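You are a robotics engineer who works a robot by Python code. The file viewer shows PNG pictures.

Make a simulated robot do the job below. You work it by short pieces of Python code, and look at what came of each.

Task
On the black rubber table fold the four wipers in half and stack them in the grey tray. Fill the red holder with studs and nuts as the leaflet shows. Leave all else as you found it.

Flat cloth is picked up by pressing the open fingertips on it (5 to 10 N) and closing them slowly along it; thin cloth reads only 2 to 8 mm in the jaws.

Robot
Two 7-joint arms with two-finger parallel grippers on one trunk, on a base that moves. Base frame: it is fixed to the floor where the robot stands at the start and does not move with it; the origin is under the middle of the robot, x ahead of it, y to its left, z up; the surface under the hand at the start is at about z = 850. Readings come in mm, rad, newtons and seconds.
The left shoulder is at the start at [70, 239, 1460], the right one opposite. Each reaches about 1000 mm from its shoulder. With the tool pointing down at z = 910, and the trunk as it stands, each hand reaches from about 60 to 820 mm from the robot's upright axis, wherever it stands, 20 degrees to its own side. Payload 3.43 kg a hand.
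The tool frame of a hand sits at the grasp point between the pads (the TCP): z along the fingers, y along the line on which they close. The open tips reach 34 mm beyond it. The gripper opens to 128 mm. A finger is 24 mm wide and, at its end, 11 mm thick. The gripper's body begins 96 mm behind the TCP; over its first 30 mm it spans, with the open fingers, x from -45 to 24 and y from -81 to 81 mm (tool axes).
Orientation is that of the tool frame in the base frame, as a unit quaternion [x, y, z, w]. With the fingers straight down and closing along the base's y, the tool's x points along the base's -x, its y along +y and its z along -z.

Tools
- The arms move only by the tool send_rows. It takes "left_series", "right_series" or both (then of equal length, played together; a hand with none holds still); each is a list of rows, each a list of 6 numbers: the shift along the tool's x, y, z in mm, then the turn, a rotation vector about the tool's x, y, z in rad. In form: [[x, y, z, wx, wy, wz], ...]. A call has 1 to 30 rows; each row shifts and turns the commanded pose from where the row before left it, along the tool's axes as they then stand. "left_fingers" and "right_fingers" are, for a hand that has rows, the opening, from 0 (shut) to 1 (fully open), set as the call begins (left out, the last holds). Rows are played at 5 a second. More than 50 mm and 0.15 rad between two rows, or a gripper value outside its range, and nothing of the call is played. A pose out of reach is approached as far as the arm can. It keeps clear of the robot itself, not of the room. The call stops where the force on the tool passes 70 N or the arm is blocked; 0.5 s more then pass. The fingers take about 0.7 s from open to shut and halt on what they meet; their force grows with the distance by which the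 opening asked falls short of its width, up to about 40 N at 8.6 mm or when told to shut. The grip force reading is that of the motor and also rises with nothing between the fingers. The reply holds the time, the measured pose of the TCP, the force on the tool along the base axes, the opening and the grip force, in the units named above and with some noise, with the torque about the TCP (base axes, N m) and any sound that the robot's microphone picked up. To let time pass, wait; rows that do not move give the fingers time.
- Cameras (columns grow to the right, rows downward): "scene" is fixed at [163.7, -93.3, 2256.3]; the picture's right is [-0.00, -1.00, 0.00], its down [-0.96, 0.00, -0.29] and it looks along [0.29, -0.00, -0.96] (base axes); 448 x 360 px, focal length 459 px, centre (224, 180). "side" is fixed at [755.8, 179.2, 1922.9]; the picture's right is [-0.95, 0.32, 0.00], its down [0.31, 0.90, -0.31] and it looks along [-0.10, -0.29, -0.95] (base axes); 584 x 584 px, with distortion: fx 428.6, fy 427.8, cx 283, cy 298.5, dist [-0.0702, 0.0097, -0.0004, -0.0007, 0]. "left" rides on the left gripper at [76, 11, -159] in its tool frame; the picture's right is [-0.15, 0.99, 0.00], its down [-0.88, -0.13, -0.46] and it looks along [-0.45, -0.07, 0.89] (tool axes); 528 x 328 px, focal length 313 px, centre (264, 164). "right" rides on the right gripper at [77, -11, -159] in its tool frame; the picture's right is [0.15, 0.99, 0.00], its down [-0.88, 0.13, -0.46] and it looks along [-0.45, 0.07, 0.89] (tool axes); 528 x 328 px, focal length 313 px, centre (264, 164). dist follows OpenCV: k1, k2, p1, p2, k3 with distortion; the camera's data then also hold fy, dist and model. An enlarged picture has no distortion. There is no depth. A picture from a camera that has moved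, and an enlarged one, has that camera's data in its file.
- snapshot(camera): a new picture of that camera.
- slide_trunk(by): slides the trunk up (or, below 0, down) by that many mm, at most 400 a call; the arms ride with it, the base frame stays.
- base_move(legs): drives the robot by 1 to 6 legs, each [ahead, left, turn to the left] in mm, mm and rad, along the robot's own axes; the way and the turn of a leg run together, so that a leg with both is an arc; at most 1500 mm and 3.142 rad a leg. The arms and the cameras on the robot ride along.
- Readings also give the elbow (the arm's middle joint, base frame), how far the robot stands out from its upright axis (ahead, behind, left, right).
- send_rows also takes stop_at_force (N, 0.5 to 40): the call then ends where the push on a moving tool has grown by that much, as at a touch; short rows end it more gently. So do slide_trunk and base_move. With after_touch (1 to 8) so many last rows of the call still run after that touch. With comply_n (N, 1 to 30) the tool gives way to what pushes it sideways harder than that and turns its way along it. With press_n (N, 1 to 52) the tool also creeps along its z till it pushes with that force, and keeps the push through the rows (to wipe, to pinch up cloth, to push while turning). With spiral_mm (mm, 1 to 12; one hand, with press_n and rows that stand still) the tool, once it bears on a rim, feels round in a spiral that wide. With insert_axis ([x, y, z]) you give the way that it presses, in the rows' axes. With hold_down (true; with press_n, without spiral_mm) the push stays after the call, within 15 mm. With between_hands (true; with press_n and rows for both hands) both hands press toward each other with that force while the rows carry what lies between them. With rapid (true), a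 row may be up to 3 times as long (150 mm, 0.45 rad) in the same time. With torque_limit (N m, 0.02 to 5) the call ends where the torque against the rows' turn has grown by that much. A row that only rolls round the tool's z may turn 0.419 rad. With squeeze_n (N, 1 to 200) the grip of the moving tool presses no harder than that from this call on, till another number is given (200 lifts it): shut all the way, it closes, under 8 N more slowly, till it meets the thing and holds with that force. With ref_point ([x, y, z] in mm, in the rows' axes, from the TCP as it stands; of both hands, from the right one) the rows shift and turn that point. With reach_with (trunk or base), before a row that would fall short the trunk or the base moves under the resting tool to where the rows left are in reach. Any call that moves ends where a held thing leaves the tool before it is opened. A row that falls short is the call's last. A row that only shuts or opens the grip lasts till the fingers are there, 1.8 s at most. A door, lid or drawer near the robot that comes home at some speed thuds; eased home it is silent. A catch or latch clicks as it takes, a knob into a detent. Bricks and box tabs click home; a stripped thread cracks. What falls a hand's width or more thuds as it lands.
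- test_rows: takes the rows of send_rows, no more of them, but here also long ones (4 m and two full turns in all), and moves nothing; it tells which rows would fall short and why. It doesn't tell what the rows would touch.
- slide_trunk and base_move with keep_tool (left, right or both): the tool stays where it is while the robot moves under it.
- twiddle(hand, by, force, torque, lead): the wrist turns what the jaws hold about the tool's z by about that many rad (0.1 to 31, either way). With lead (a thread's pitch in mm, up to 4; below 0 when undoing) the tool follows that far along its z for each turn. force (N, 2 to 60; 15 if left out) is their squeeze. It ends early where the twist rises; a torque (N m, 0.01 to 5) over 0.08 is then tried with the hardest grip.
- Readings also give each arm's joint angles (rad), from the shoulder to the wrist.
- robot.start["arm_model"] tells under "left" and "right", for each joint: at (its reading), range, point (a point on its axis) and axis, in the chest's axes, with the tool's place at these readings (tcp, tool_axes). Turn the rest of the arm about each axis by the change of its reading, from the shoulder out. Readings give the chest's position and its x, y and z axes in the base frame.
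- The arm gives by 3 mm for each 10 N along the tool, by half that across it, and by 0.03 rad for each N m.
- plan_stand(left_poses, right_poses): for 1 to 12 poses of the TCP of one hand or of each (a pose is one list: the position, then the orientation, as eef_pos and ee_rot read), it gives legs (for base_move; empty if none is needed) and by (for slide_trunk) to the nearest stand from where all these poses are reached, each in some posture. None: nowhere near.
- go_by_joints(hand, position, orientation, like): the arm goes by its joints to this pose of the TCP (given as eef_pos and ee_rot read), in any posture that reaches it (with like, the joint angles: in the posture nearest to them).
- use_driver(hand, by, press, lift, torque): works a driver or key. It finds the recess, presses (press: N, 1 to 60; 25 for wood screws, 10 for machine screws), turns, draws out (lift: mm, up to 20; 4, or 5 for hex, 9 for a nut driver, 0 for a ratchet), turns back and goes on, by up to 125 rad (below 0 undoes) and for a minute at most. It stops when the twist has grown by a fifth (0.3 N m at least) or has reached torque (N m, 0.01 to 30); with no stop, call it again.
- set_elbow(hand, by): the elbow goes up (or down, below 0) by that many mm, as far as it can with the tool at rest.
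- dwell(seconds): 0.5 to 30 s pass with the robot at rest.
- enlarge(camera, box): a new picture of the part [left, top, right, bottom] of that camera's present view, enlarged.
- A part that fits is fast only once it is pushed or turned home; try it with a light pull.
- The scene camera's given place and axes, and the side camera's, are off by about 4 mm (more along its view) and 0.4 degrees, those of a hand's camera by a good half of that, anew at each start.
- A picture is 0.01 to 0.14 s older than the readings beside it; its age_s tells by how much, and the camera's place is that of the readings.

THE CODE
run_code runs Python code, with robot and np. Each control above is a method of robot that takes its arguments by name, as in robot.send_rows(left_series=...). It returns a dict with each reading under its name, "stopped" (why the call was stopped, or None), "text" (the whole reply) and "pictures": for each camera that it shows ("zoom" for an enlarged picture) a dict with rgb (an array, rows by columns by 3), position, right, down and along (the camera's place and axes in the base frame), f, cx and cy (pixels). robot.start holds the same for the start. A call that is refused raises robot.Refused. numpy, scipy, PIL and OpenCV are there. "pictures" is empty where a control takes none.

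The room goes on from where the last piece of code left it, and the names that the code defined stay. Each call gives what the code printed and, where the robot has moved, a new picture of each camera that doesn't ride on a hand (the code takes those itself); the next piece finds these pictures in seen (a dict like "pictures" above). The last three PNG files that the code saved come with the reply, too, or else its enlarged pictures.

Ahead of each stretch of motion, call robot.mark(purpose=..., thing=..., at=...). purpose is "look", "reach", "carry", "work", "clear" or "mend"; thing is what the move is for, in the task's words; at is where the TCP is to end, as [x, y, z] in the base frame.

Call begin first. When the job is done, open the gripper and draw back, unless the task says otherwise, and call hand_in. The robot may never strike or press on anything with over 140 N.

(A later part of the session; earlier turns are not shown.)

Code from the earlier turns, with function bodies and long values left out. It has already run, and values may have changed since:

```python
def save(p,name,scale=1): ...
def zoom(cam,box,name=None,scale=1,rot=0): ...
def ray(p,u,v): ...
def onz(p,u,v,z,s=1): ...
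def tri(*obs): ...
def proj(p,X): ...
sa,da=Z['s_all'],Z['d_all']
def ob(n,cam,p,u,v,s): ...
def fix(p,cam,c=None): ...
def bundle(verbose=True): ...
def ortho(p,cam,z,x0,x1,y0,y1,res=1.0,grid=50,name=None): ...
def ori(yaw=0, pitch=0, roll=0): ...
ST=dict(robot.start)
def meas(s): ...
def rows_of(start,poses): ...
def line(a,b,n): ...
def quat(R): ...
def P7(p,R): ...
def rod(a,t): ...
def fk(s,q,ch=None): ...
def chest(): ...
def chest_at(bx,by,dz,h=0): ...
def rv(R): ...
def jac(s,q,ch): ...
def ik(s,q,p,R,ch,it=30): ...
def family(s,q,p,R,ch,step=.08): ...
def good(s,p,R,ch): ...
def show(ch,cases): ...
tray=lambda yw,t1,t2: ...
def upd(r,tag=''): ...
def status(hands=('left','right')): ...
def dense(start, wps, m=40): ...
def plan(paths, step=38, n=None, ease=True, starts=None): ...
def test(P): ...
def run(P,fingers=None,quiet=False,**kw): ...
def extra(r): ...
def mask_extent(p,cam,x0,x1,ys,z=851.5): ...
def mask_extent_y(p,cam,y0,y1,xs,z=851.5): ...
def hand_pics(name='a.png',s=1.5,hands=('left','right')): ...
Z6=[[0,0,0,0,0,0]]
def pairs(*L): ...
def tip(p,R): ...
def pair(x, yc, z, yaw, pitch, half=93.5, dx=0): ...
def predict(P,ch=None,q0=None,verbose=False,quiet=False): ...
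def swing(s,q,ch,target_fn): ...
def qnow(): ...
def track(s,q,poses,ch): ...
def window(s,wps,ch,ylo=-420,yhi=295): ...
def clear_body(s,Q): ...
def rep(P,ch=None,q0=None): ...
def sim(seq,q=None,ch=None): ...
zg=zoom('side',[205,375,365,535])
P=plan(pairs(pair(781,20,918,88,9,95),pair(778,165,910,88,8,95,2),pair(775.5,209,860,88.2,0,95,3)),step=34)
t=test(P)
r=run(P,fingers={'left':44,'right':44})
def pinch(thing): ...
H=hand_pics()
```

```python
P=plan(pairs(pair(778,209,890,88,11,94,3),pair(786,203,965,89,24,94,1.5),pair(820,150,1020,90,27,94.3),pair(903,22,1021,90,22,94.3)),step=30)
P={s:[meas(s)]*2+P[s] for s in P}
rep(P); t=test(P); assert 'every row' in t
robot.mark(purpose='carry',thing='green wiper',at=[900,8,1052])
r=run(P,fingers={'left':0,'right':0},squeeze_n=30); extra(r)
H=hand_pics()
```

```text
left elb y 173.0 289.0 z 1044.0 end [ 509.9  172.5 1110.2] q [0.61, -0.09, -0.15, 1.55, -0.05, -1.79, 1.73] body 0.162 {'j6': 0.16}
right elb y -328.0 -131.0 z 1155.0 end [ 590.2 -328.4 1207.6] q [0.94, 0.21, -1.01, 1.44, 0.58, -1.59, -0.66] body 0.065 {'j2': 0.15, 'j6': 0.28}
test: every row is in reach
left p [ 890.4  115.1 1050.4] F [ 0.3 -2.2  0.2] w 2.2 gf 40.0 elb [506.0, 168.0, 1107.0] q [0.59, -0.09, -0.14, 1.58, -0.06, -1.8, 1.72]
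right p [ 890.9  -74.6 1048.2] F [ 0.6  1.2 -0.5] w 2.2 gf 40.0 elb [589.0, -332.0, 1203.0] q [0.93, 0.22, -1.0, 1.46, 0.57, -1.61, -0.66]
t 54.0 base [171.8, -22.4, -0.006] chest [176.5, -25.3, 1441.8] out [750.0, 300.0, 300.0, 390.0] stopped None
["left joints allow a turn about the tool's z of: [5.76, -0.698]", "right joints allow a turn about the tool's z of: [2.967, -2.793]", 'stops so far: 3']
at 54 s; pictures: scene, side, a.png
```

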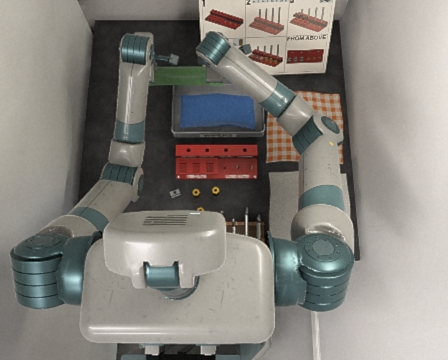

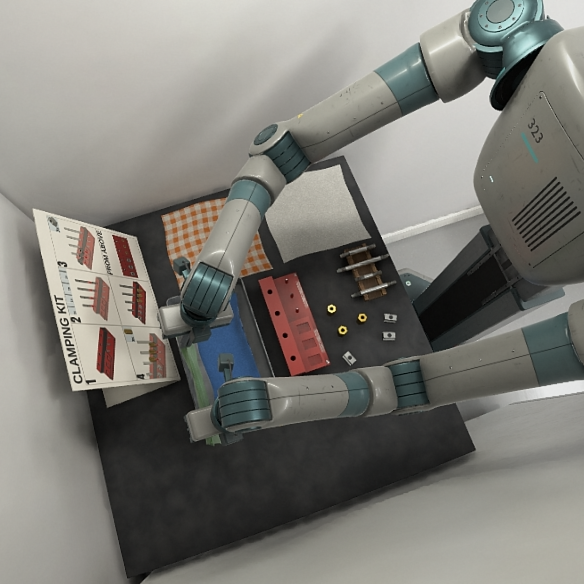

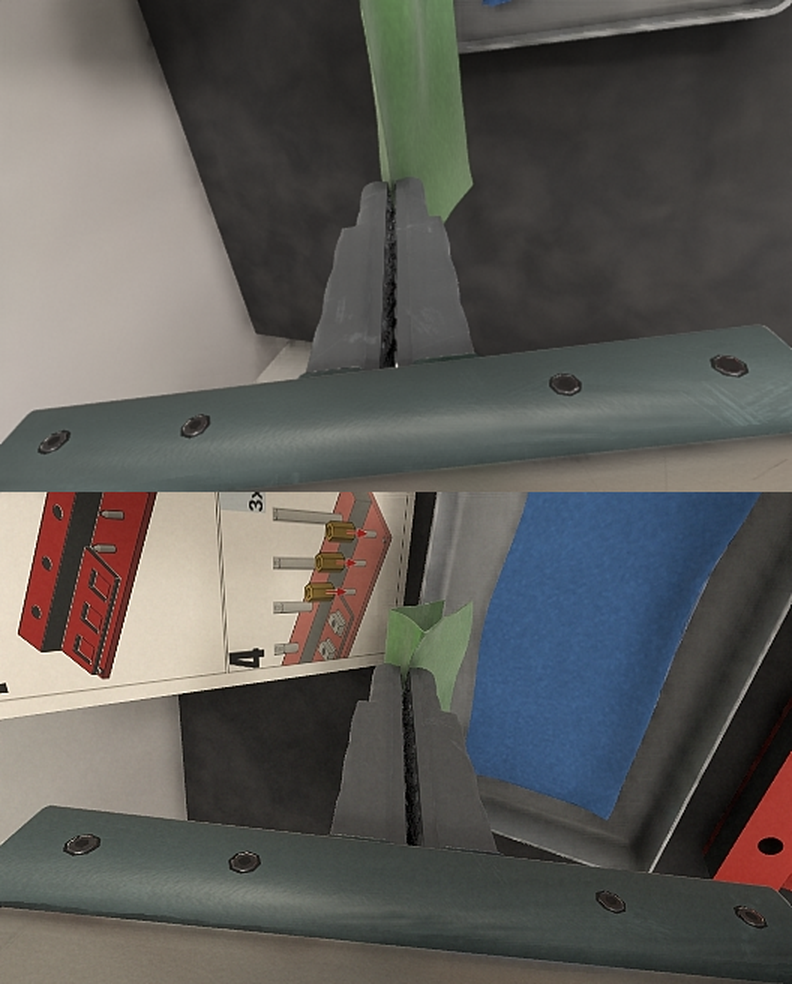

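```python
zo=zoom('scene',[255,80,355,175],'a.png',2); 
def pair2(x,yl,yr,z,yaw,pitch): 
    R=ori(yaw,pitch); return {'left':tip([x,yl,z],R),'right':tip([x,yr,z],R)}
print('or sides',mask_extent_y(sa,'scene',-255,-232,[740,775,810]),mask_extent_y(da,'side',-503,-475,[740,775,810]))
print('or near',mask_extent(da,'side',637,670,[-268,-458]),'far',mask_extent(sa,'scene',885,920,[-268,-458]),mask_extent(da,'side',885,920,[-268,-458]))
for eb in(-75,-85):
  print('=====',eb)
  _=sim([('elbow',('right',eb)),('base',(0,-104,0)),
 ('lay',pairs(pair(915,-87,982,90,22,95),pair(895,-87,962,90,20,95),pair(789,-87,875,90,10,95))),
 ('rise',pairs(pair(785,-90,925,85,14,95))),('elbow',('left',70)),
 ('orange',pairs(pair2(790,-60,-290,925,20,14),pair2(780,-200,-410,915,-75,10),pair(776,-363,860,-90,0,95))),
 ('lift',pairs(pair(778,-362,890,-90,11,94),pair(786,-355,965,-90,24,94),pair(820,-300,1020,-90,27,94),pair(903,-160,1021,-90,22,94))),
])
```

```text
or sides [-240.9 -235.9 -245.4] [-493.1 -497.1 -496.9]
or near [654.6 649.4] far [902.4 898.1] [902.1 897.6]
===== -75
elbow right [ 530.6 -223.1 1129.3] [0.68, -0.07, -0.46, 1.46, 0.08, -1.76, -1.11]
base (0, -104, 0) [ 176.5 -129.3 1441.8] {'left': array([ 899.2,   11.9, 1022.2]), 'right': array([ 899.5, -178.3, 1019.8])} {'left': array([ 507. ,   65.2, 1106.5]), 'right': array([ 530.6, -327.1, 1129.3])}
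lay
left elb y 64.0 66.0 z 1054.0 end [ 420.7   65.9 1053.6] q [0.36, -0.09, -0.16, 1.56, -0.06, -1.76, 1.74] body 0.082 {'j6': 0.25}
right elb y -336.0 -328.0 z 1069.0 end [ 449.9 -336.4 1069.2] q [0.45, -0.04, -0.48, 1.47, 0.09, -1.73, -1.09] body 0.157 {'j6': 0.28}
rise
left elb y 67.0 72.0 z 1051.0 end [ 417.    71.6 1051.3] q [0.35, -0.07, -0.2, 1.73, -0.06, -1.84, 1.68] body 0.085 {'j6': 0.17}
right elb y -337.0 -336.0 z 1065.0 end [ 442.4 -336.  1065.1] q [0.43, -0.04, -0.47, 1.64, 0.05, -1.82, -1.01] body 0.149 {'j6': 0.19}
elbow left [ 494.1  248.5 1122. ] [0.61, 0.39, -0.85, 1.73, 0.53, -1.68, 2.34]
orange
left elb y 3.0 249.0 z 1124.0 end [ 602.8    3.1 1234.2] q [1.05, -0.17, -1.59, 0.85, 1.12, -1.3, -0.48] body 0.209 {'j2': 0.23}
right elb y -335.0 -238.0 z 1055.0 end [ 489.1 -280.4 1104. ] q [0.58, -0.26, 0.67, 1.41, -0.54, -1.73, 0.97] body -0.146 {'j2': 0.05, 'j6': 0.18}
lift
left elb y 14.0 226.0 z 1234.0 end [ 641.3  225.8 1331. ] q [1.3, 0.35, -1.61, 1.49, 0.96, -1.28, -0.32] body 0.236 {'j2': 0.26}
right elb y -274.0 -146.0 z 1092.0 end [ 495.  -146.2 1177.8] q [0.69, -0.58, 0.48, 1.54, -0.65, -1.56, 1.19] body -0.313 {'j2': -0.18, 'j6': 0.27}
===== -85
elbow right [ 521.7 -200.8 1124.8] [0.66, -0.13, -0.37, 1.46, -0.01, -1.76, -1.19]
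base (0, -104, 0) [ 176.5 -129.3 1441.8] {'left': array([ 899.2,   11.9, 1022.2]), 'right': array([ 899.5, -178.3, 1019.8])} {'left': array([ 507. ,   65.2, 1106.5]), 'right': array([ 521.7, -304.8, 1124.8])}
lay
left elb y 64.0 66.0 z 1054.0 end [ 420.7   65.9 1053.6] q [0.36, -0.09, -0.16, 1.56, -0.06, -1.76, 1.74] body 0.082 {'j6': 0.25}
right elb y -313.0 -306.0 z 1066.0 end [ 439.5 -313.2 1066.2] q [0.42, -0.1, -0.39, 1.47, 0.0, -1.73, -1.17] body 0.087 {'j2': 0.28, 'j6': 0.28}
rise
left elb y 67.0 72.0 z 1051.0 end [ 417.    71.6 1051.3] q [0.35, -0.07, -0.2, 1.73, -0.06, -1.84, 1.68] body 0.085 {'j6': 0.17}
right elb y -313.0 -310.0 z 1062.0 end [ 431.  -310.1 1062.3] q [0.4, -0.11, -0.38, 1.64, -0.04, -1.82, -1.1] body 0.073 {'j2': 0.29, 'j6': 0.19}
elbow left [ 494.1  248.5 1122. ] [0.61, 0.39, -0.85, 1.73, 0.53, -1.68, 2.34]
orange
left elb y 3.0 249.0 z 1124.0 end [ 602.8    3.1 1234.2] q [1.05, -0.17, -1.59, 0.85, 1.12, -1.3, -0.48] body 0.209 {'j2': 0.23}
right elb y -309.0 -219.0 z 1058.0 end [ 497.1 -267.1 1113.8] q [0.61, -0.29, 0.75, 1.41, -0.6, -1.7, 0.92] body -0.192 {'j2': 0.0, 'j6': 0.19}
lift
left elb y 14.0 226.0 z 1234.0 end [ 641.3  225.8 1331. ] q [1.3, 0.35, -1.61, 1.49, 0.96, -1.28, -0.32] body 0.236 {'j2': 0.26}
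right elb y -261.0 -132.0 z 1104.0 end [ 496.3 -131.9 1191.9] q [0.72, -0.63, 0.57, 1.54, -0.7, -1.52, 1.14] body -0.349 {'j2': -0.23}
at 55 s; pictures: a.png
```

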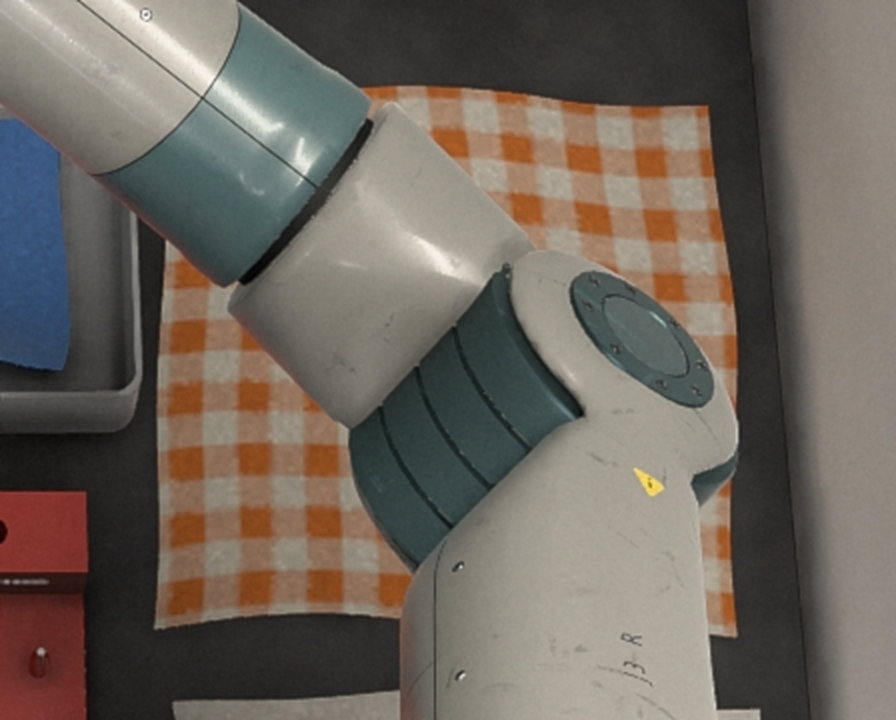

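```python
for eb,by in((-45,-100),(-35,-85)):
  print('=====',eb,by)
  _=sim([('elbow',('right',eb)),('base',(0,by,0)),
 ('lay',pairs(pair(915,-87,982,90,22,95),pair(895,-87,962,90,20,95),pair(789,-87,875,90,10,95))),
 ('rise',pairs(pair(785,-88,925,85,14,95))),
 ('orange',pairs(pair2(790,-10,-235,925,10,16),pair2(785,-130,-340,920,-80,12),pair(776,-363,860,-90,0,95))),
 ('lift',pairs(pair(778,-362,890,-90,11,94),pair(786,-355,965,-90,24,94),pair(820,-300,1020,-90,27,94),pair(903,-160,1021,-90,22,94))),
])
```

```text
===== -45 -100
elbow right [ 562.  -288.7 1160. ] [0.8, 0.1, -0.74, 1.46, 0.36, -1.7, -0.85]
base (0, -100, 0) [ 176.5 -125.3 1441.8] {'left': array([ 899.2,   15.9, 1022.2]), 'right': array([ 899.4, -174.4, 1019.7])} {'left': array([ 507. ,   69.2, 1106.5]), 'right': array([ 562. , -388.7, 1160. ])}
lay
left elb y 66.0 68.0 z 1054.0 end [ 420.9   67.6 1054. ] q [0.36, -0.09, -0.16, 1.56, -0.07, -1.76, 1.74] body 0.077 {'j6': 0.25}
right elb y -402.0 -388.0 z 1095.0 end [ 489.7 -402.4 1095.4] q [0.57, 0.14, -0.78, 1.47, 0.37, -1.66, -0.83] body 0.375 {}
rise
left elb y 69.0 74.0 z 1052.0 end [ 417.1   74.4 1051.5] q [0.35, -0.08, -0.2, 1.73, -0.06, -1.84, 1.68] body 0.080 {'j6': 0.17}
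right elb y -409.0 -405.0 z 1093.0 end [ 485.8 -409.  1093.4] q [0.56, 0.15, -0.75, 1.64, 0.33, -1.76, -0.72] body 0.379 {'j6': 0.24}
orange
left elb y -10.0 199.0 z 1052.0 end [ 564.4  -10.3 1186.5] q [0.87, -0.22, -1.14, 0.83, 0.69, -1.48, -0.62] body 0.105 {'j2': 0.18, 'j6': 0.17}
right elb y -407.0 -264.0 z 1053.0 end [ 463.6 -339.4 1076.8] q [0.48, -0.09, 0.39, 1.41, -0.26, -1.82, 1.18] body -0.078 {'j2': 0.15, 'j6': 0.16}
lift
left elb y -0.0 201.0 z 1166.0 end [ 600.1  200.7 1219.9] q [0.98, 0.27, -1.08, 1.48, 0.64, -1.57, -0.6] body 0.126 {'j2': 0.21}
right elb y -336.0 -210.0 z 1055.0 end [ 495.7 -210.  1134. ] q [0.61, -0.39, 0.19, 1.54, -0.42, -1.7, 1.4] body -0.138 {'j2': 0.01, 'j6': 0.18}
===== -35 -85
elbow right [ 569.6 -301.6 1170.4] [0.83, 0.14, -0.81, 1.46, 0.42, -1.68, -0.8]
base (0, -85, 0) [ 176.5 -110.3 1441.8] {'left': array([ 899.2,   30.9, 1022.2]), 'right': array([ 899.5, -159.3, 1019.8])} {'left': array([ 507. ,   84.2, 1106.5]), 'right': array([ 569.6, -386.6, 1170.4])}
lay
left elb y 72.0 79.0 z 1056.0 end [ 421.7   73.7 1055.5] q [0.36, -0.11, -0.18, 1.55, -0.08, -1.75, 1.76] body 0.059 {'j2': 0.28, 'j6': 0.25}
right elb y -412.0 -390.0 z 1105.0 end [ 497.1 -412.3 1104.6] q [0.6, 0.2, -0.84, 1.49, 0.45, -1.64, -0.78] body 0.446 {}
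rise
left elb y 75.0 80.0 z 1053.0 end [ 417.8   80.2 1052.9] q [0.35, -0.1, -0.22, 1.71, -0.08, -1.84, 1.7] body 0.062 {'j2': 0.29, 'j6': 0.17}
right elb y -421.0 -415.0 z 1104.0 end [ 493.8 -420.9 1103.9] q [0.59, 0.22, -0.81, 1.66, 0.41, -1.74, -0.66] body 0.451 {'j6': 0.27}
orange
left elb y -13.0 203.0 z 1053.0 end [ 563.1  -13.1 1194.3] q [0.88, -0.26, -1.14, 0.76, 0.69, -1.45, -0.63] body 0.065 {'j2': 0.14, 'j6': 0.17}
right elb y -420.0 -282.0 z 1052.0 end [ 459.5 -352.7 1073.5] q [0.47, -0.02, 0.33, 1.4, -0.17, -1.83, 1.23] body 0.002 {'j2': 0.23, 'j6': 0.14}
lift
left elb y -2.0 204.0 z 1171.0 end [ 603.6  203.5 1221.2] q [0.99, 0.25, -1.09, 1.46, 0.64, -1.57, -0.59] body 0.088 {'j2': 0.16}
right elb y -350.0 -224.0 z 1049.0 end [ 498.9 -223.8 1123.8] q [0.6, -0.31, 0.13, 1.55, -0.33, -1.73, 1.45] body -0.065 {'j2': 0.09, 'j6': 0.16}
at 55 s; pictures: none, as the robot has not moved
```

```python
r=upd(robot.set_elbow(hand='right',by=-45)); status(('right',))
assert ST['right_elbow'][1]>-305
r=upd(robot.base_move(legs=[[0,-85,0]])); status(); extra(r)
H=hand_pics()
zd=zoom('side',[140,270,300,430],'b.png',1.5); zs=zoom('scene',[150,40,300,160],'c.png',2)
```

```text
right p [ 891.1  -74.1 1048.5] F [ 0.4  1.1 -0.3] w 2.2 gf 40.0 elb [561.0, -289.0, 1160.0] q [0.8, 0.1, -0.74, 1.46, 0.35, -1.7, -0.85]
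t 56.1 base [171.8, -22.4, -0.006] chest [176.3, -24.9, 1442.0] out [750.0, 300.0, 300.0, 340.0] stopped None
left p [ 889.8   31.5 1049.9] F [ 0.5 -2.3 -0.3] w 2.2 gf 40.1 elb [505.0, 83.0, 1107.0] q [0.59, -0.09, -0.14, 1.58, -0.06, -1.79, 1.72]
right p [ 890.4 -158.3 1048.3] F [ 0.3  0.8 -0.7] w 2.2 gf 40.2 elb [561.0, -374.0, 1160.0] q [0.8, 0.1, -0.74, 1.46, 0.35, -1.7, -0.85]
t 58.0 base [168.2, -107.5, -0.01] chest [175.8, -109.4, 1442.0] out [750.0, 300.0, 310.0, 340.0] stopped None
['stops so far: 3']
at 58 s; pictures: scene, side, a.png, b.png, c.png
```

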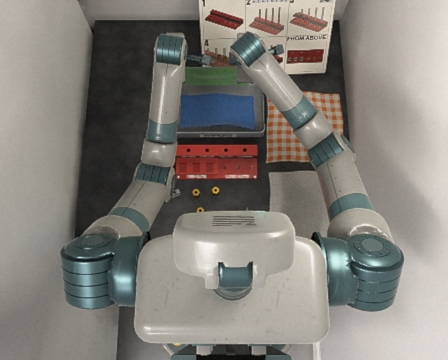

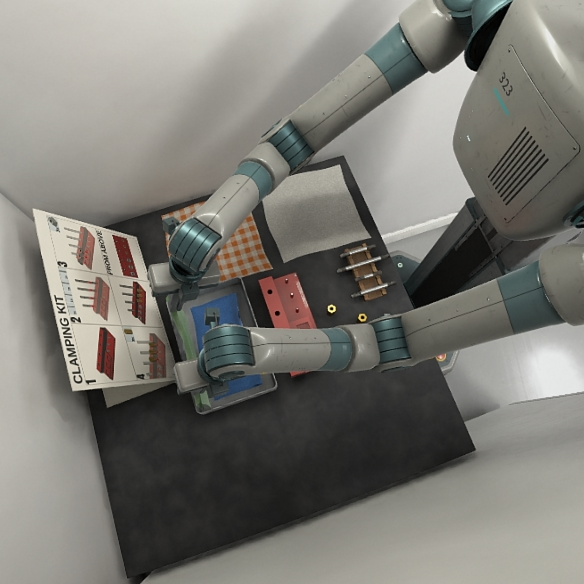

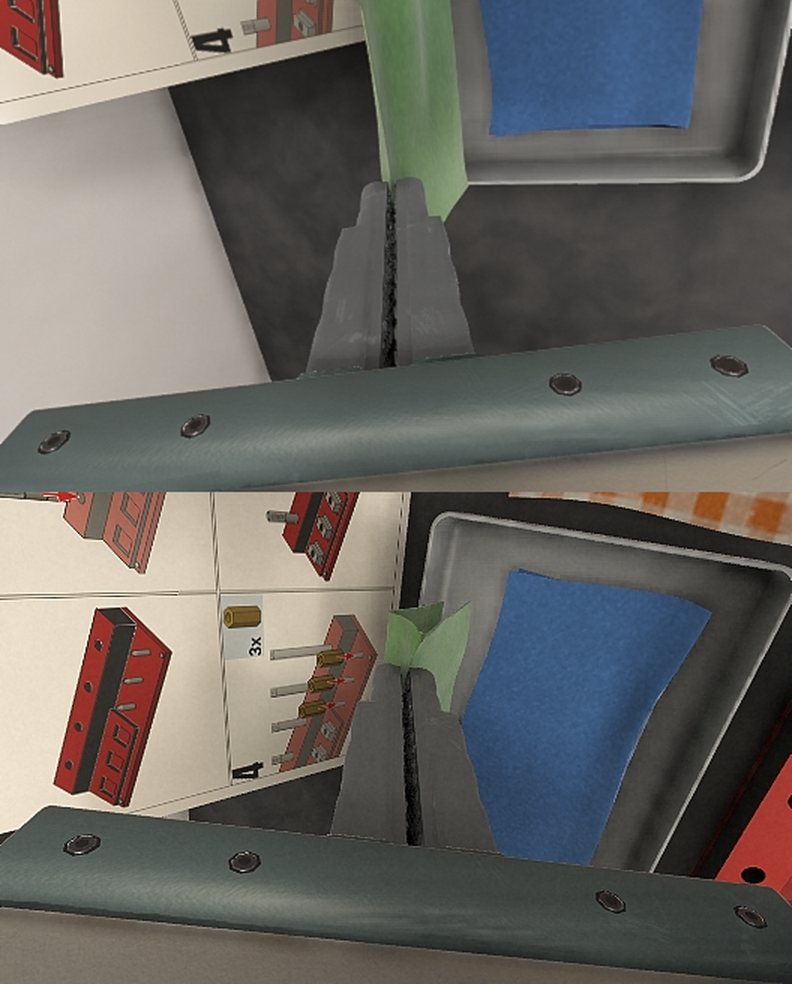

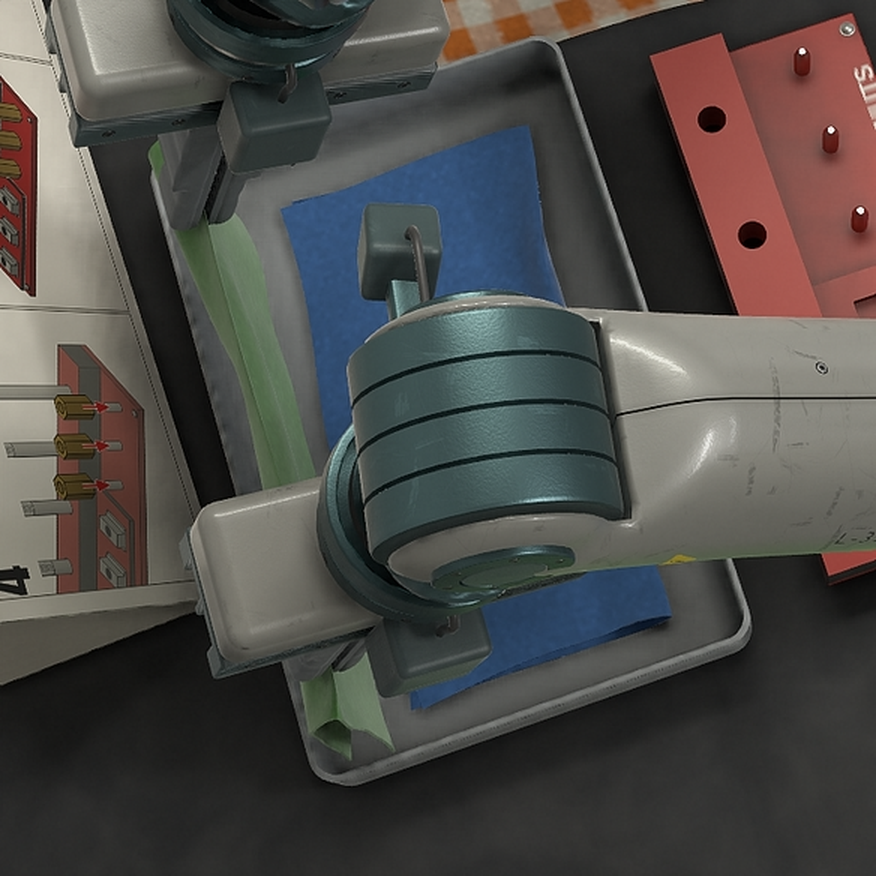

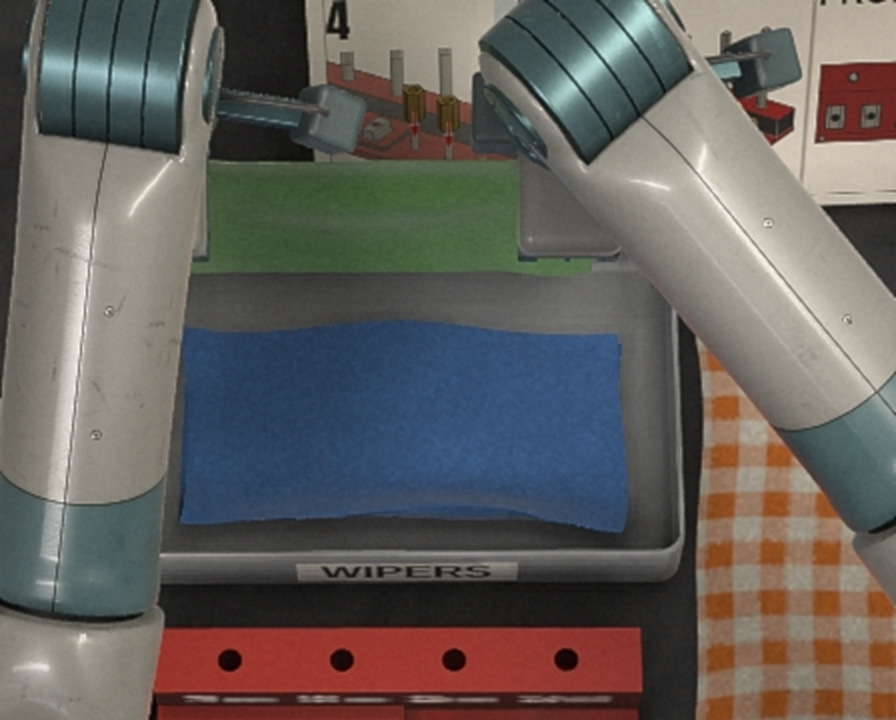

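```python
Lf,Rf=fix(H['left'],'left'),fix(H['right'],'right'); zdf,zsf=fix(zd,'side'),fix(zs,'scene')
print('blue far L',tri((Lf,491,135,1.5),(zdf,412,709,1.5),(zsf,185,327,2)))
print('blue near L',tri((Lf,689,127,1.5),(zdf,671,620,1.5),(zsf,180,523,2)))
print('blue far R',tri((Rf,510,570-492,1.5),(zdf,282,208,1.5),(zsf,617,334,2)))
print('blue near R',tri((Rf,711,611-492,1.5),(zdf,528,126,1.5),(zsf,624,532,2)))
print('green L near',tri((Lf,467,183,1.5),(zdf,394,750,1.5)))
print('green R near',tri((Rf,470,601-492,1.5),(zsf,592,273,2)))
P=plan(pairs(pair(908,-86,995,90,22,94.5),pair(905,-87,972,90,22,94.5),pair(866,-86,938,90,19,94.5),pair(822,-85,897,90,15,94.5),pair(792,-84,876,90,12,94.5)),step=15)
rep(P); test(P)
```

```text
blue far L (array([894.4,  44.9, 855.6]), [0.3, 0.4, 0.3])
blue near L (array([771.7,  44.8, 859.8]), [0.5, 0.9, 0.8])
blue far R (array([ 888.8, -200.8,  856.3]), [0.7, 0.3, 0.8])
blue near R (array([ 764.7, -200.8,  862.2]), [0.5, 0.5, 0.4])
green L near (array([901.2,  64.6, 902.2]), [1.2, 1.2])
green R near (array([ 902.2, -183.7,  902.9]), [0.1, 0.1])
left elb y 72.0 82.0 z 1053.0 end [ 416.    76.7 1053. ] q [0.35, -0.11, -0.18, 1.57, -0.08, -1.72, 1.76] body 0.061 {'j2': 0.28, 'j6': 0.24}
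right elb y -399.0 -375.0 z 1094.0 end [ 484.  -399.3 1093.8] q [0.56, 0.17, -0.78, 1.5, 0.36, -1.64, -0.82] body 0.401 {}
test: every row is in reach
at 58 s; pictures: scene, side
```

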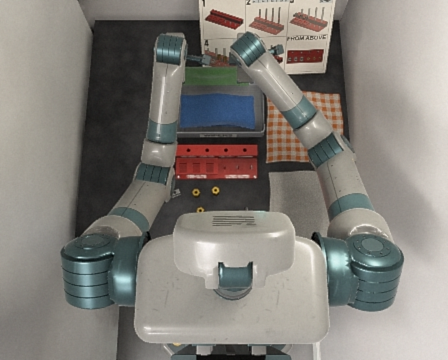

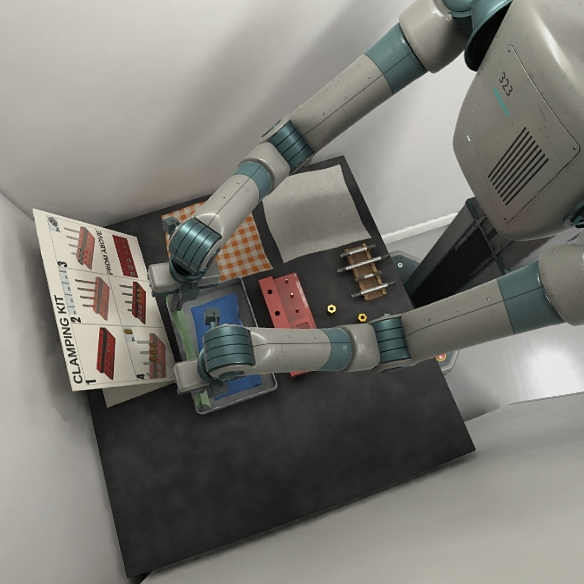

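```python
P=plan(pairs(pair(904,-81,998,90,22,94.7),pair(901,-82,973,90,22,94.7),pair(863,-82,939,90,19,94.7),pair(820,-82,898,90,15,94.7),pair(789,-82,877,90,12,94.7)),step=15)
rep(P)
robot.mark(purpose='carry',thing='green wiper',at=list(map(float,P['left'][-1][0])))
r=run(P); extra(r)
H=hand_pics()
zd=zoom('side',[140,270,300,430],'b.png',1.5); zs=zoom('scene',[150,40,300,160],'c.png',2)
```

```text
left elb y 75.0 82.0 z 1052.0 end [ 413.5   78.  1051.7] q [0.34, -0.11, -0.18, 1.58, -0.08, -1.73, 1.76] body 0.064 {'j2': 0.29, 'j6': 0.24}
right elb y -399.0 -375.0 z 1093.0 end [ 482.7 -399.1 1092.9] q [0.56, 0.17, -0.78, 1.52, 0.36, -1.65, -0.82] body 0.399 {}
left p [781.9  11.1 911. ] F [ 1.  -0.3  0.1] w 2.2 gf 40.1 elb [409.0, 73.0, 1051.0] q [0.33, -0.11, -0.17, 1.6, -0.09, -1.74, 1.74]
right p [ 781.8 -177.3  910.3] F [ 0.1 -0.7 -0.2] w 2.2 gf 40.0 elb [481.0, -403.0, 1092.0] q [0.56, 0.17, -0.79, 1.53, 0.36, -1.65, -0.8]
t 61.9 base [168.1, -107.5, -0.01] chest [174.5, -111.1, 1441.7] out [660.0, 300.0, 300.0, 370.0] stopped None
["left joints allow a turn about the tool's z of: [6.283, -0.175]", "right joints allow a turn about the tool's z of: [1.745, -3.142]", 'stops so far: 3']
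at 62 s; pictures: scene, side, a.png, b.png, c.png
```

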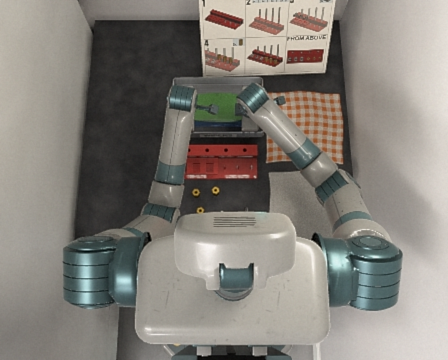

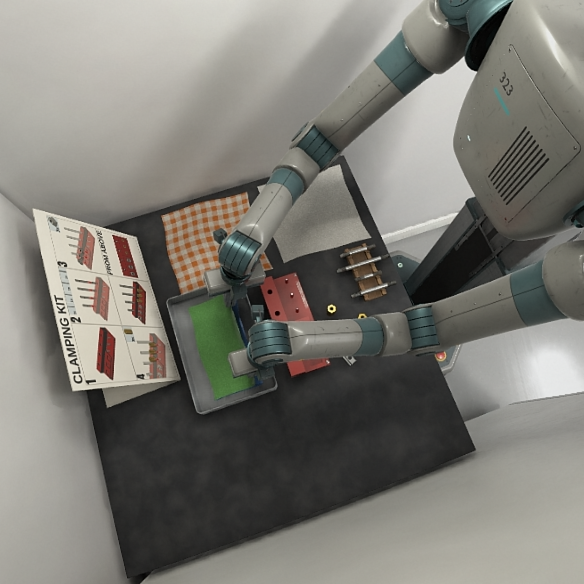

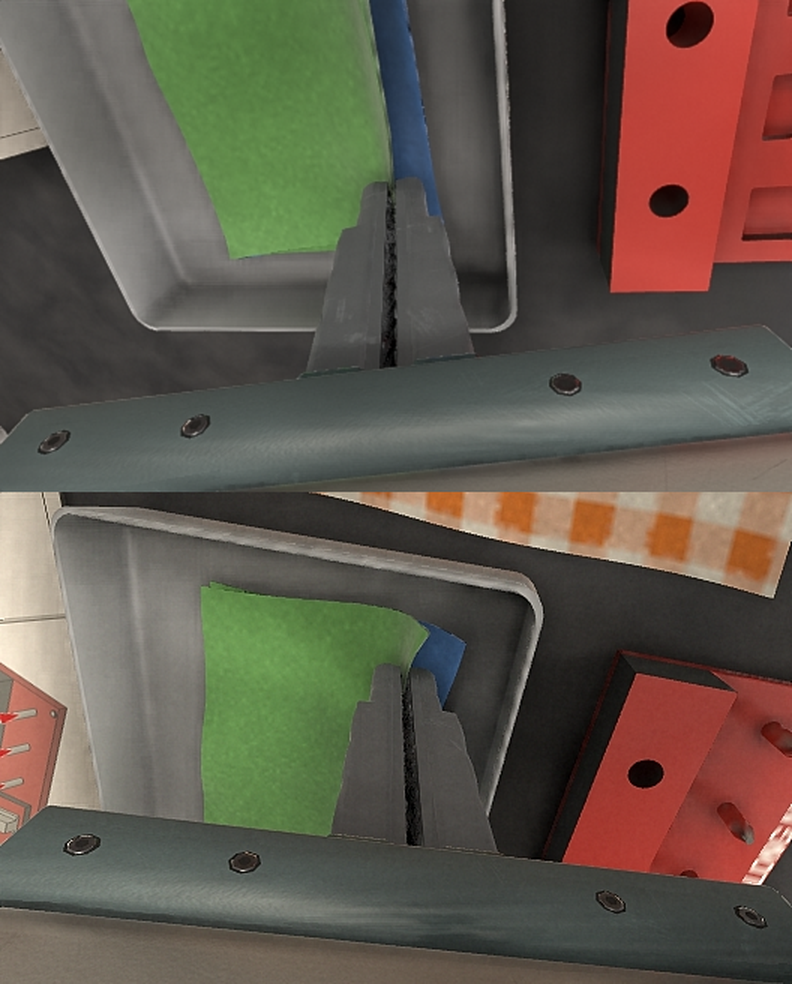

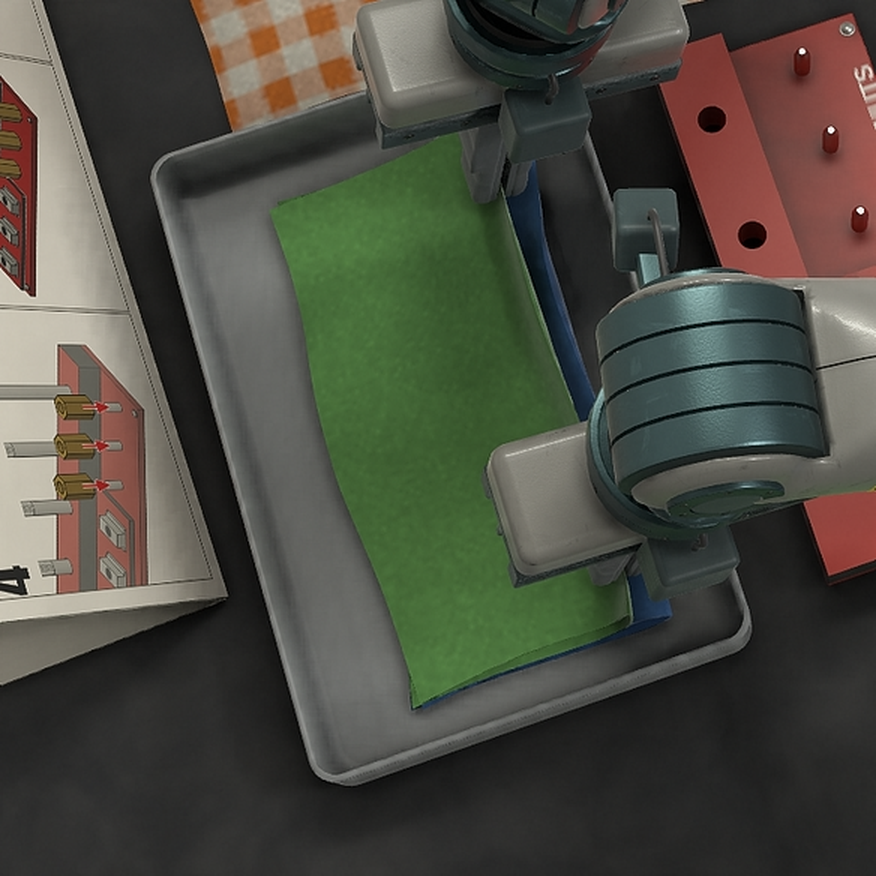

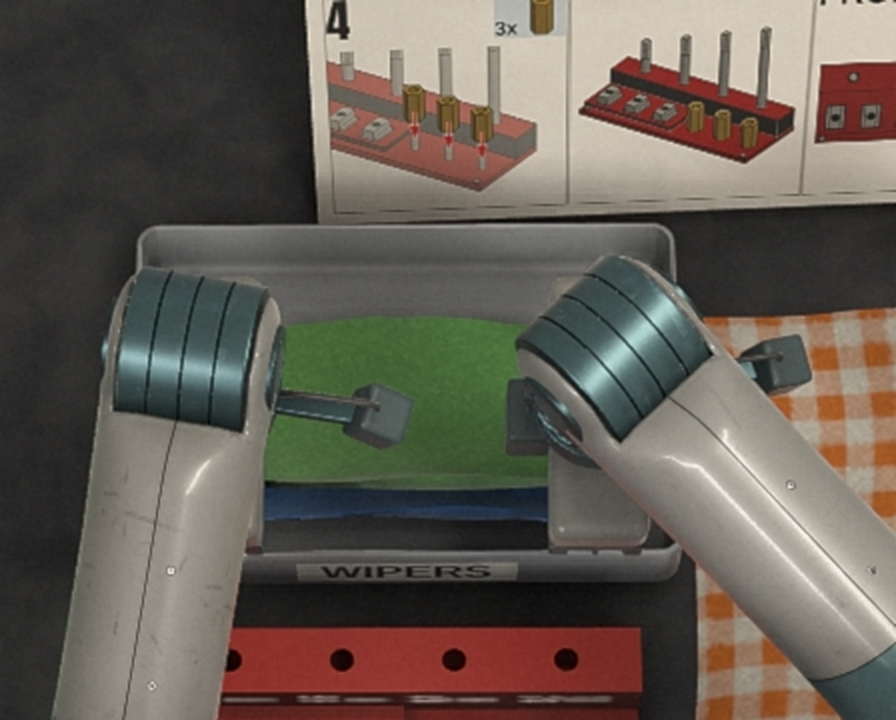

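```python
P=plan(pairs(pair(786,-82,897,89,12,94.7),pair(792,-82,930,84,12,96)),n=4)
P={s:[meas(s)]*2+P[s] for s in P}
rep(P); t=test(P); assert 'every row' in t
robot.mark(purpose='clear',thing='green wiper',at=list(map(float,P['left'][-1][0])))
r=run(P,fingers={'left':32,'right':32}); extra(r)
H=hand_pics()
for eb in (25,40):
  print('====',eb)
  _=sim([('half',pairs(pair2(795,-20,-235,930,40,14),pair2(795,-50,-280,930,-25,14))),('elbow',('right',eb)),
 ('orange',pairs(pair2(785,-170,-380,920,-85,10),pair(776,-363,860,-90,0,95))),
 ('lift',pairs(pair(778,-362,890,-90,11,94),pair(786,-355,965,-90,24,94),pair(830,-290,1021,-90,28,94))),
 ('base',(-130,55,0)),
 ('carry',pairs(pair(820,-130,1021,-90,31,94),pair(904,-78,1005,-90,33,94))),
 ('lay',pairs(pair(901,-78,976,-90,32,94),pair(789,-78,882,-90,15,94))),
 ('white',pairs(pair(785,-78,935,-90,18,95),pair(600,-290,940,-90,14,95),pair(493,-363,860,-90,0,95))),
 ('lift',pairs(pair(495,-362,890,-90,12,94),pair(512,-355,965,-90,27,94),pair(560,-320,1021,-90,32,94),pair(904,-78,1021,-90,33,94))),
])
```

```text
left elb y 74.0 81.0 z 1052.0 end [ 432.3   80.7 1060.6] q [0.39, -0.09, -0.19, 1.67, -0.06, -1.87, 1.66] body 0.057 {'j2': 0.29, 'j6': 0.14}
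right elb y -402.0 -397.0 z 1093.0 end [ 495.  -397.  1101.8] q [0.59, 0.16, -0.74, 1.6, 0.38, -1.78, -0.72] body 0.399 {'j6': 0.23}
test: every row is in reach
left p [784.6  14.9 962.8] F [ 0.2  0.  -0.3] w 32.2 gf 0.1 elb [429.0, 83.0, 1058.0] q [0.38, -0.09, -0.2, 1.7, -0.06, -1.88, 1.67]
right p [ 784.9 -178.3  963.1] F [-0.3 -0.7 -0.5] w 32.2 gf 0.1 elb [494.0, -399.0, 1100.9] q [0.59, 0.16, -0.74, 1.62, 0.37, -1.79, -0.71]
t 64.0 base [168.1, -107.5, -0.01] chest [174.7, -111.0, 1441.6] out [660.0, 300.0, 300.0, 360.0] stopped None
["left joints allow a turn about the tool's z of: [5.76, -0.349]", "right joints allow a turn about the tool's z of: [1.571, -2.967]", 'stops so far: 3']
==== 25
half
left elb y 86.0 185.0 z 1059.0 end [ 502.5  185.2 1105.9] q [0.61, 0.19, -0.79, 1.62, 0.39, -1.75, 0.37] body 0.100 {'j6': 0.13}
right elb y -400.0 -318.0 z 1056.0 end [ 422.5 -318.2 1055.7] q [0.37, -0.07, -0.12, 1.71, -0.05, -1.84, 0.55] body 0.108 {'j6': 0.17}
elbow right [ 419.1 -205.3 1080.5] [0.38, -0.36, 0.22, 1.71, -0.39, -1.76, 0.18]
orange
left elb y -15.0 189.0 z 1108.0 end [ 561.2  -14.8 1194.8] q [0.88, -0.27, -1.13, 0.76, 0.68, -1.45, -0.64] body 0.062 {'j2': 0.13, 'j6': 0.27}
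right elb y -272.0 -186.0 z 1082.0 end [ 494.6 -271.5 1107. ] q [0.59, -0.24, 0.71, 1.39, -0.54, -1.72, 0.94] body -0.227 {'j2': -0.02, 'j6': 0.25}
lift
left elb y -4.0 116.0 z 1171.0 end [ 591.5  116.5 1194.3] q [0.93, 0.05, -1.21, 1.56, 0.43, -1.67, -0.35] body 0.085 {'j2': 0.16}
right elb y -265.0 -175.0 z 1095.0 end [ 472.3 -174.8 1127.7] q [0.57, -0.47, 0.62, 1.91, -0.43, -1.68, 0.86] body -0.232 {'j2': -0.07, 'j6': 0.28}
base (-130, 55, 0) [  44.7  -56.  1441.6] {'left': array([ 699.9, -141. , 1021.2]), 'right': array([ 699.9, -328.9, 1021.2])} {'left': array([ 461.5,  171.5, 1194.3]), 'right': array([ 342.3, -119.8, 1127.7])}
carry
left elb y 179.0 235.0 z 1196.0 end [ 490.1  223.9 1244.5] q [1.06, 0.17, -1.11, 1.03, 0.55, -1.17, -0.75] body 0.410 {}
right elb y -123.0 -97.0 z 1131.0 end [ 422.9 -122.5 1206.7] q [0.86, -0.46, 0.55, 1.07, -0.58, -1.16, 1.34] body -0.262 {'j2': -0.12}
lay
left elb y 201.0 226.0 z 1194.0 end [ 458.8  226.  1193.7] q [0.92, 0.17, -1.12, 1.04, 0.68, -1.29, -0.78] body 0.480 {}
right elb y -139.0 -117.0 z 1168.0 end [ 386.3 -117.2 1167.6] q [0.72, -0.47, 0.59, 1.08, -0.65, -1.32, 1.34] body -0.193 {'j2': -0.07}
white
left elb y 50.0 254.0 z 1133.0 end [ 377.4   49.9 1133. ] q [0.69, -0.24, -1.27, 1.21, 0.59, -1.64, -0.29] body 0.032 {'j2': 0.16, 'j6': 0.28}
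right elb y -210.0 -92.0 z 1056.0 end [ 275.8 -209.5 1056.1] q [0.36, -0.26, 0.81, 1.83, -0.45, -1.88, 0.68] body -0.279 {'j2': -0.14, 'j6': 0.11}
lift
left elb y 54.0 238.0 z 1127.0 end [ 496.2  231.8 1258.5] q [1.1, 0.19, -1.16, 1.06, 0.59, -1.19, -0.72] body 0.040 {'j2': 0.17, 'j6': 0.1}
right elb y -205.0 -85.0 z 1053.0 end [ 424.9 -112.  1217.5] q [0.88, -0.49, 0.61, 1.1, -0.62, -1.17, 1.31] body -0.316 {'j2': -0.16, 'j4': 0.21, 'j6': 0.08}
==== 40
half
left elb y 86.0 185.0 z 1059.0 end [ 502.5  185.2 1105.9] q [0.61, 0.19, -0.79, 1.62, 0.39, -1.75, 0.37] body 0.100 {'j6': 0.13}
right elb y -400.0 -318.0 z 1056.0 end [ 422.5 -318.2 1055.7] q [0.37, -0.07, -0.12, 1.71, -0.05, -1.84, 0.55] body 0.108 {'j6': 0.17}
elbow right [ 464.5 -467.  1096.8] [0.52, 0.32, -0.61, 1.71, 0.42, -1.74, 1.06]
orange
left elb y -15.0 189.0 z 1108.0 end [ 561.2  -14.8 1194.8] q [0.88, -0.27, -1.13, 0.76, 0.68, -1.45, -0.64] body 0.062 {'j2': 0.13, 'j6': 0.27}
right elb y -476.0 -450.0 z 1071.0 end [ 441.  -476.  1085.5] q [0.44, 0.31, -0.16, 1.39, 0.35, -1.79, 1.66] body 0.435 {'j6': 0.15}
lift
left elb y -4.0 116.0 z 1171.0 end [ 591.5  116.5 1194.3] q [0.93, 0.05, -1.21, 1.56, 0.43, -1.67, -0.35] body 0.085 {'j2': 0.16}
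right elb y -492.0 -453.0 z 1063.0 end [ 430.2 -453.1 1072.3] q [0.4, 0.25, -0.16, 1.91, 0.24, -1.77, 1.8] body 0.439 {'j6': 0.23}
base (-130, 55, 0) [  44.7  -56.  1441.6] {'left': array([ 699.9, -141. , 1021.2]), 'right': array([ 699.9, -328.9, 1021.3])} {'left': array([ 461.5,  171.5, 1194.3]), 'right': array([ 300.2, -398.1, 1072.3])}
carry
left elb y 179.0 235.0 z 1196.0 end [ 490.1  223.9 1244.5] q [1.06, 0.17, -1.11, 1.03, 0.55, -1.17, -0.75] body 0.410 {}
right elb y -391.0 -269.0 z 1074.0 end [ 438.5 -268.9 1169.6] q [0.81, -0.04, -0.33, 1.07, 0.04, -1.3, 1.89] body 0.267 {'j6': 0.24}
lay
left elb y 201.0 226.0 z 1194.0 end [ 458.8  226.  1193.7] q [0.92, 0.17, -1.12, 1.04, 0.68, -1.29, -0.78] body 0.480 {}
right elb y -269.0 -262.0 z 1124.0 end [ 395.5 -268.6 1124.5] q [0.66, -0.04, -0.33, 1.08, 0.09, -1.47, 1.88] body 0.223 {}
white
left elb y 50.0 254.0 z 1133.0 end [ 377.4   49.9 1133. ] q [0.69, -0.24, -1.27, 1.21, 0.59, -1.64, -0.29] body 0.032 {'j2': 0.16, 'j6': 0.28}
right elb y -472.0 -271.0 z 1055.0 end [ 163.5 -472.5 1055. ] q [0.06, 0.42, 0.02, 1.83, 0.45, -1.88, 1.66] body 0.226 {'j6': 0.09}
lift
left elb y 54.0 238.0 z 1127.0 end [ 496.2  231.8 1258.5] q [1.1, 0.19, -1.16, 1.06, 0.59, -1.19, -0.72] body 0.040 {'j2': 0.17, 'j6': 0.1}
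right elb y -473.0 -264.0 z 1046.0 end [ 440.4 -264.2 1172.4] q [0.82, -0.05, -0.3, 1.09, 0.03, -1.34, 1.87] body 0.256 {'j4': 0.21, 'j6': 0.15}
at 64 s; pictures: scene, side, a.png
```

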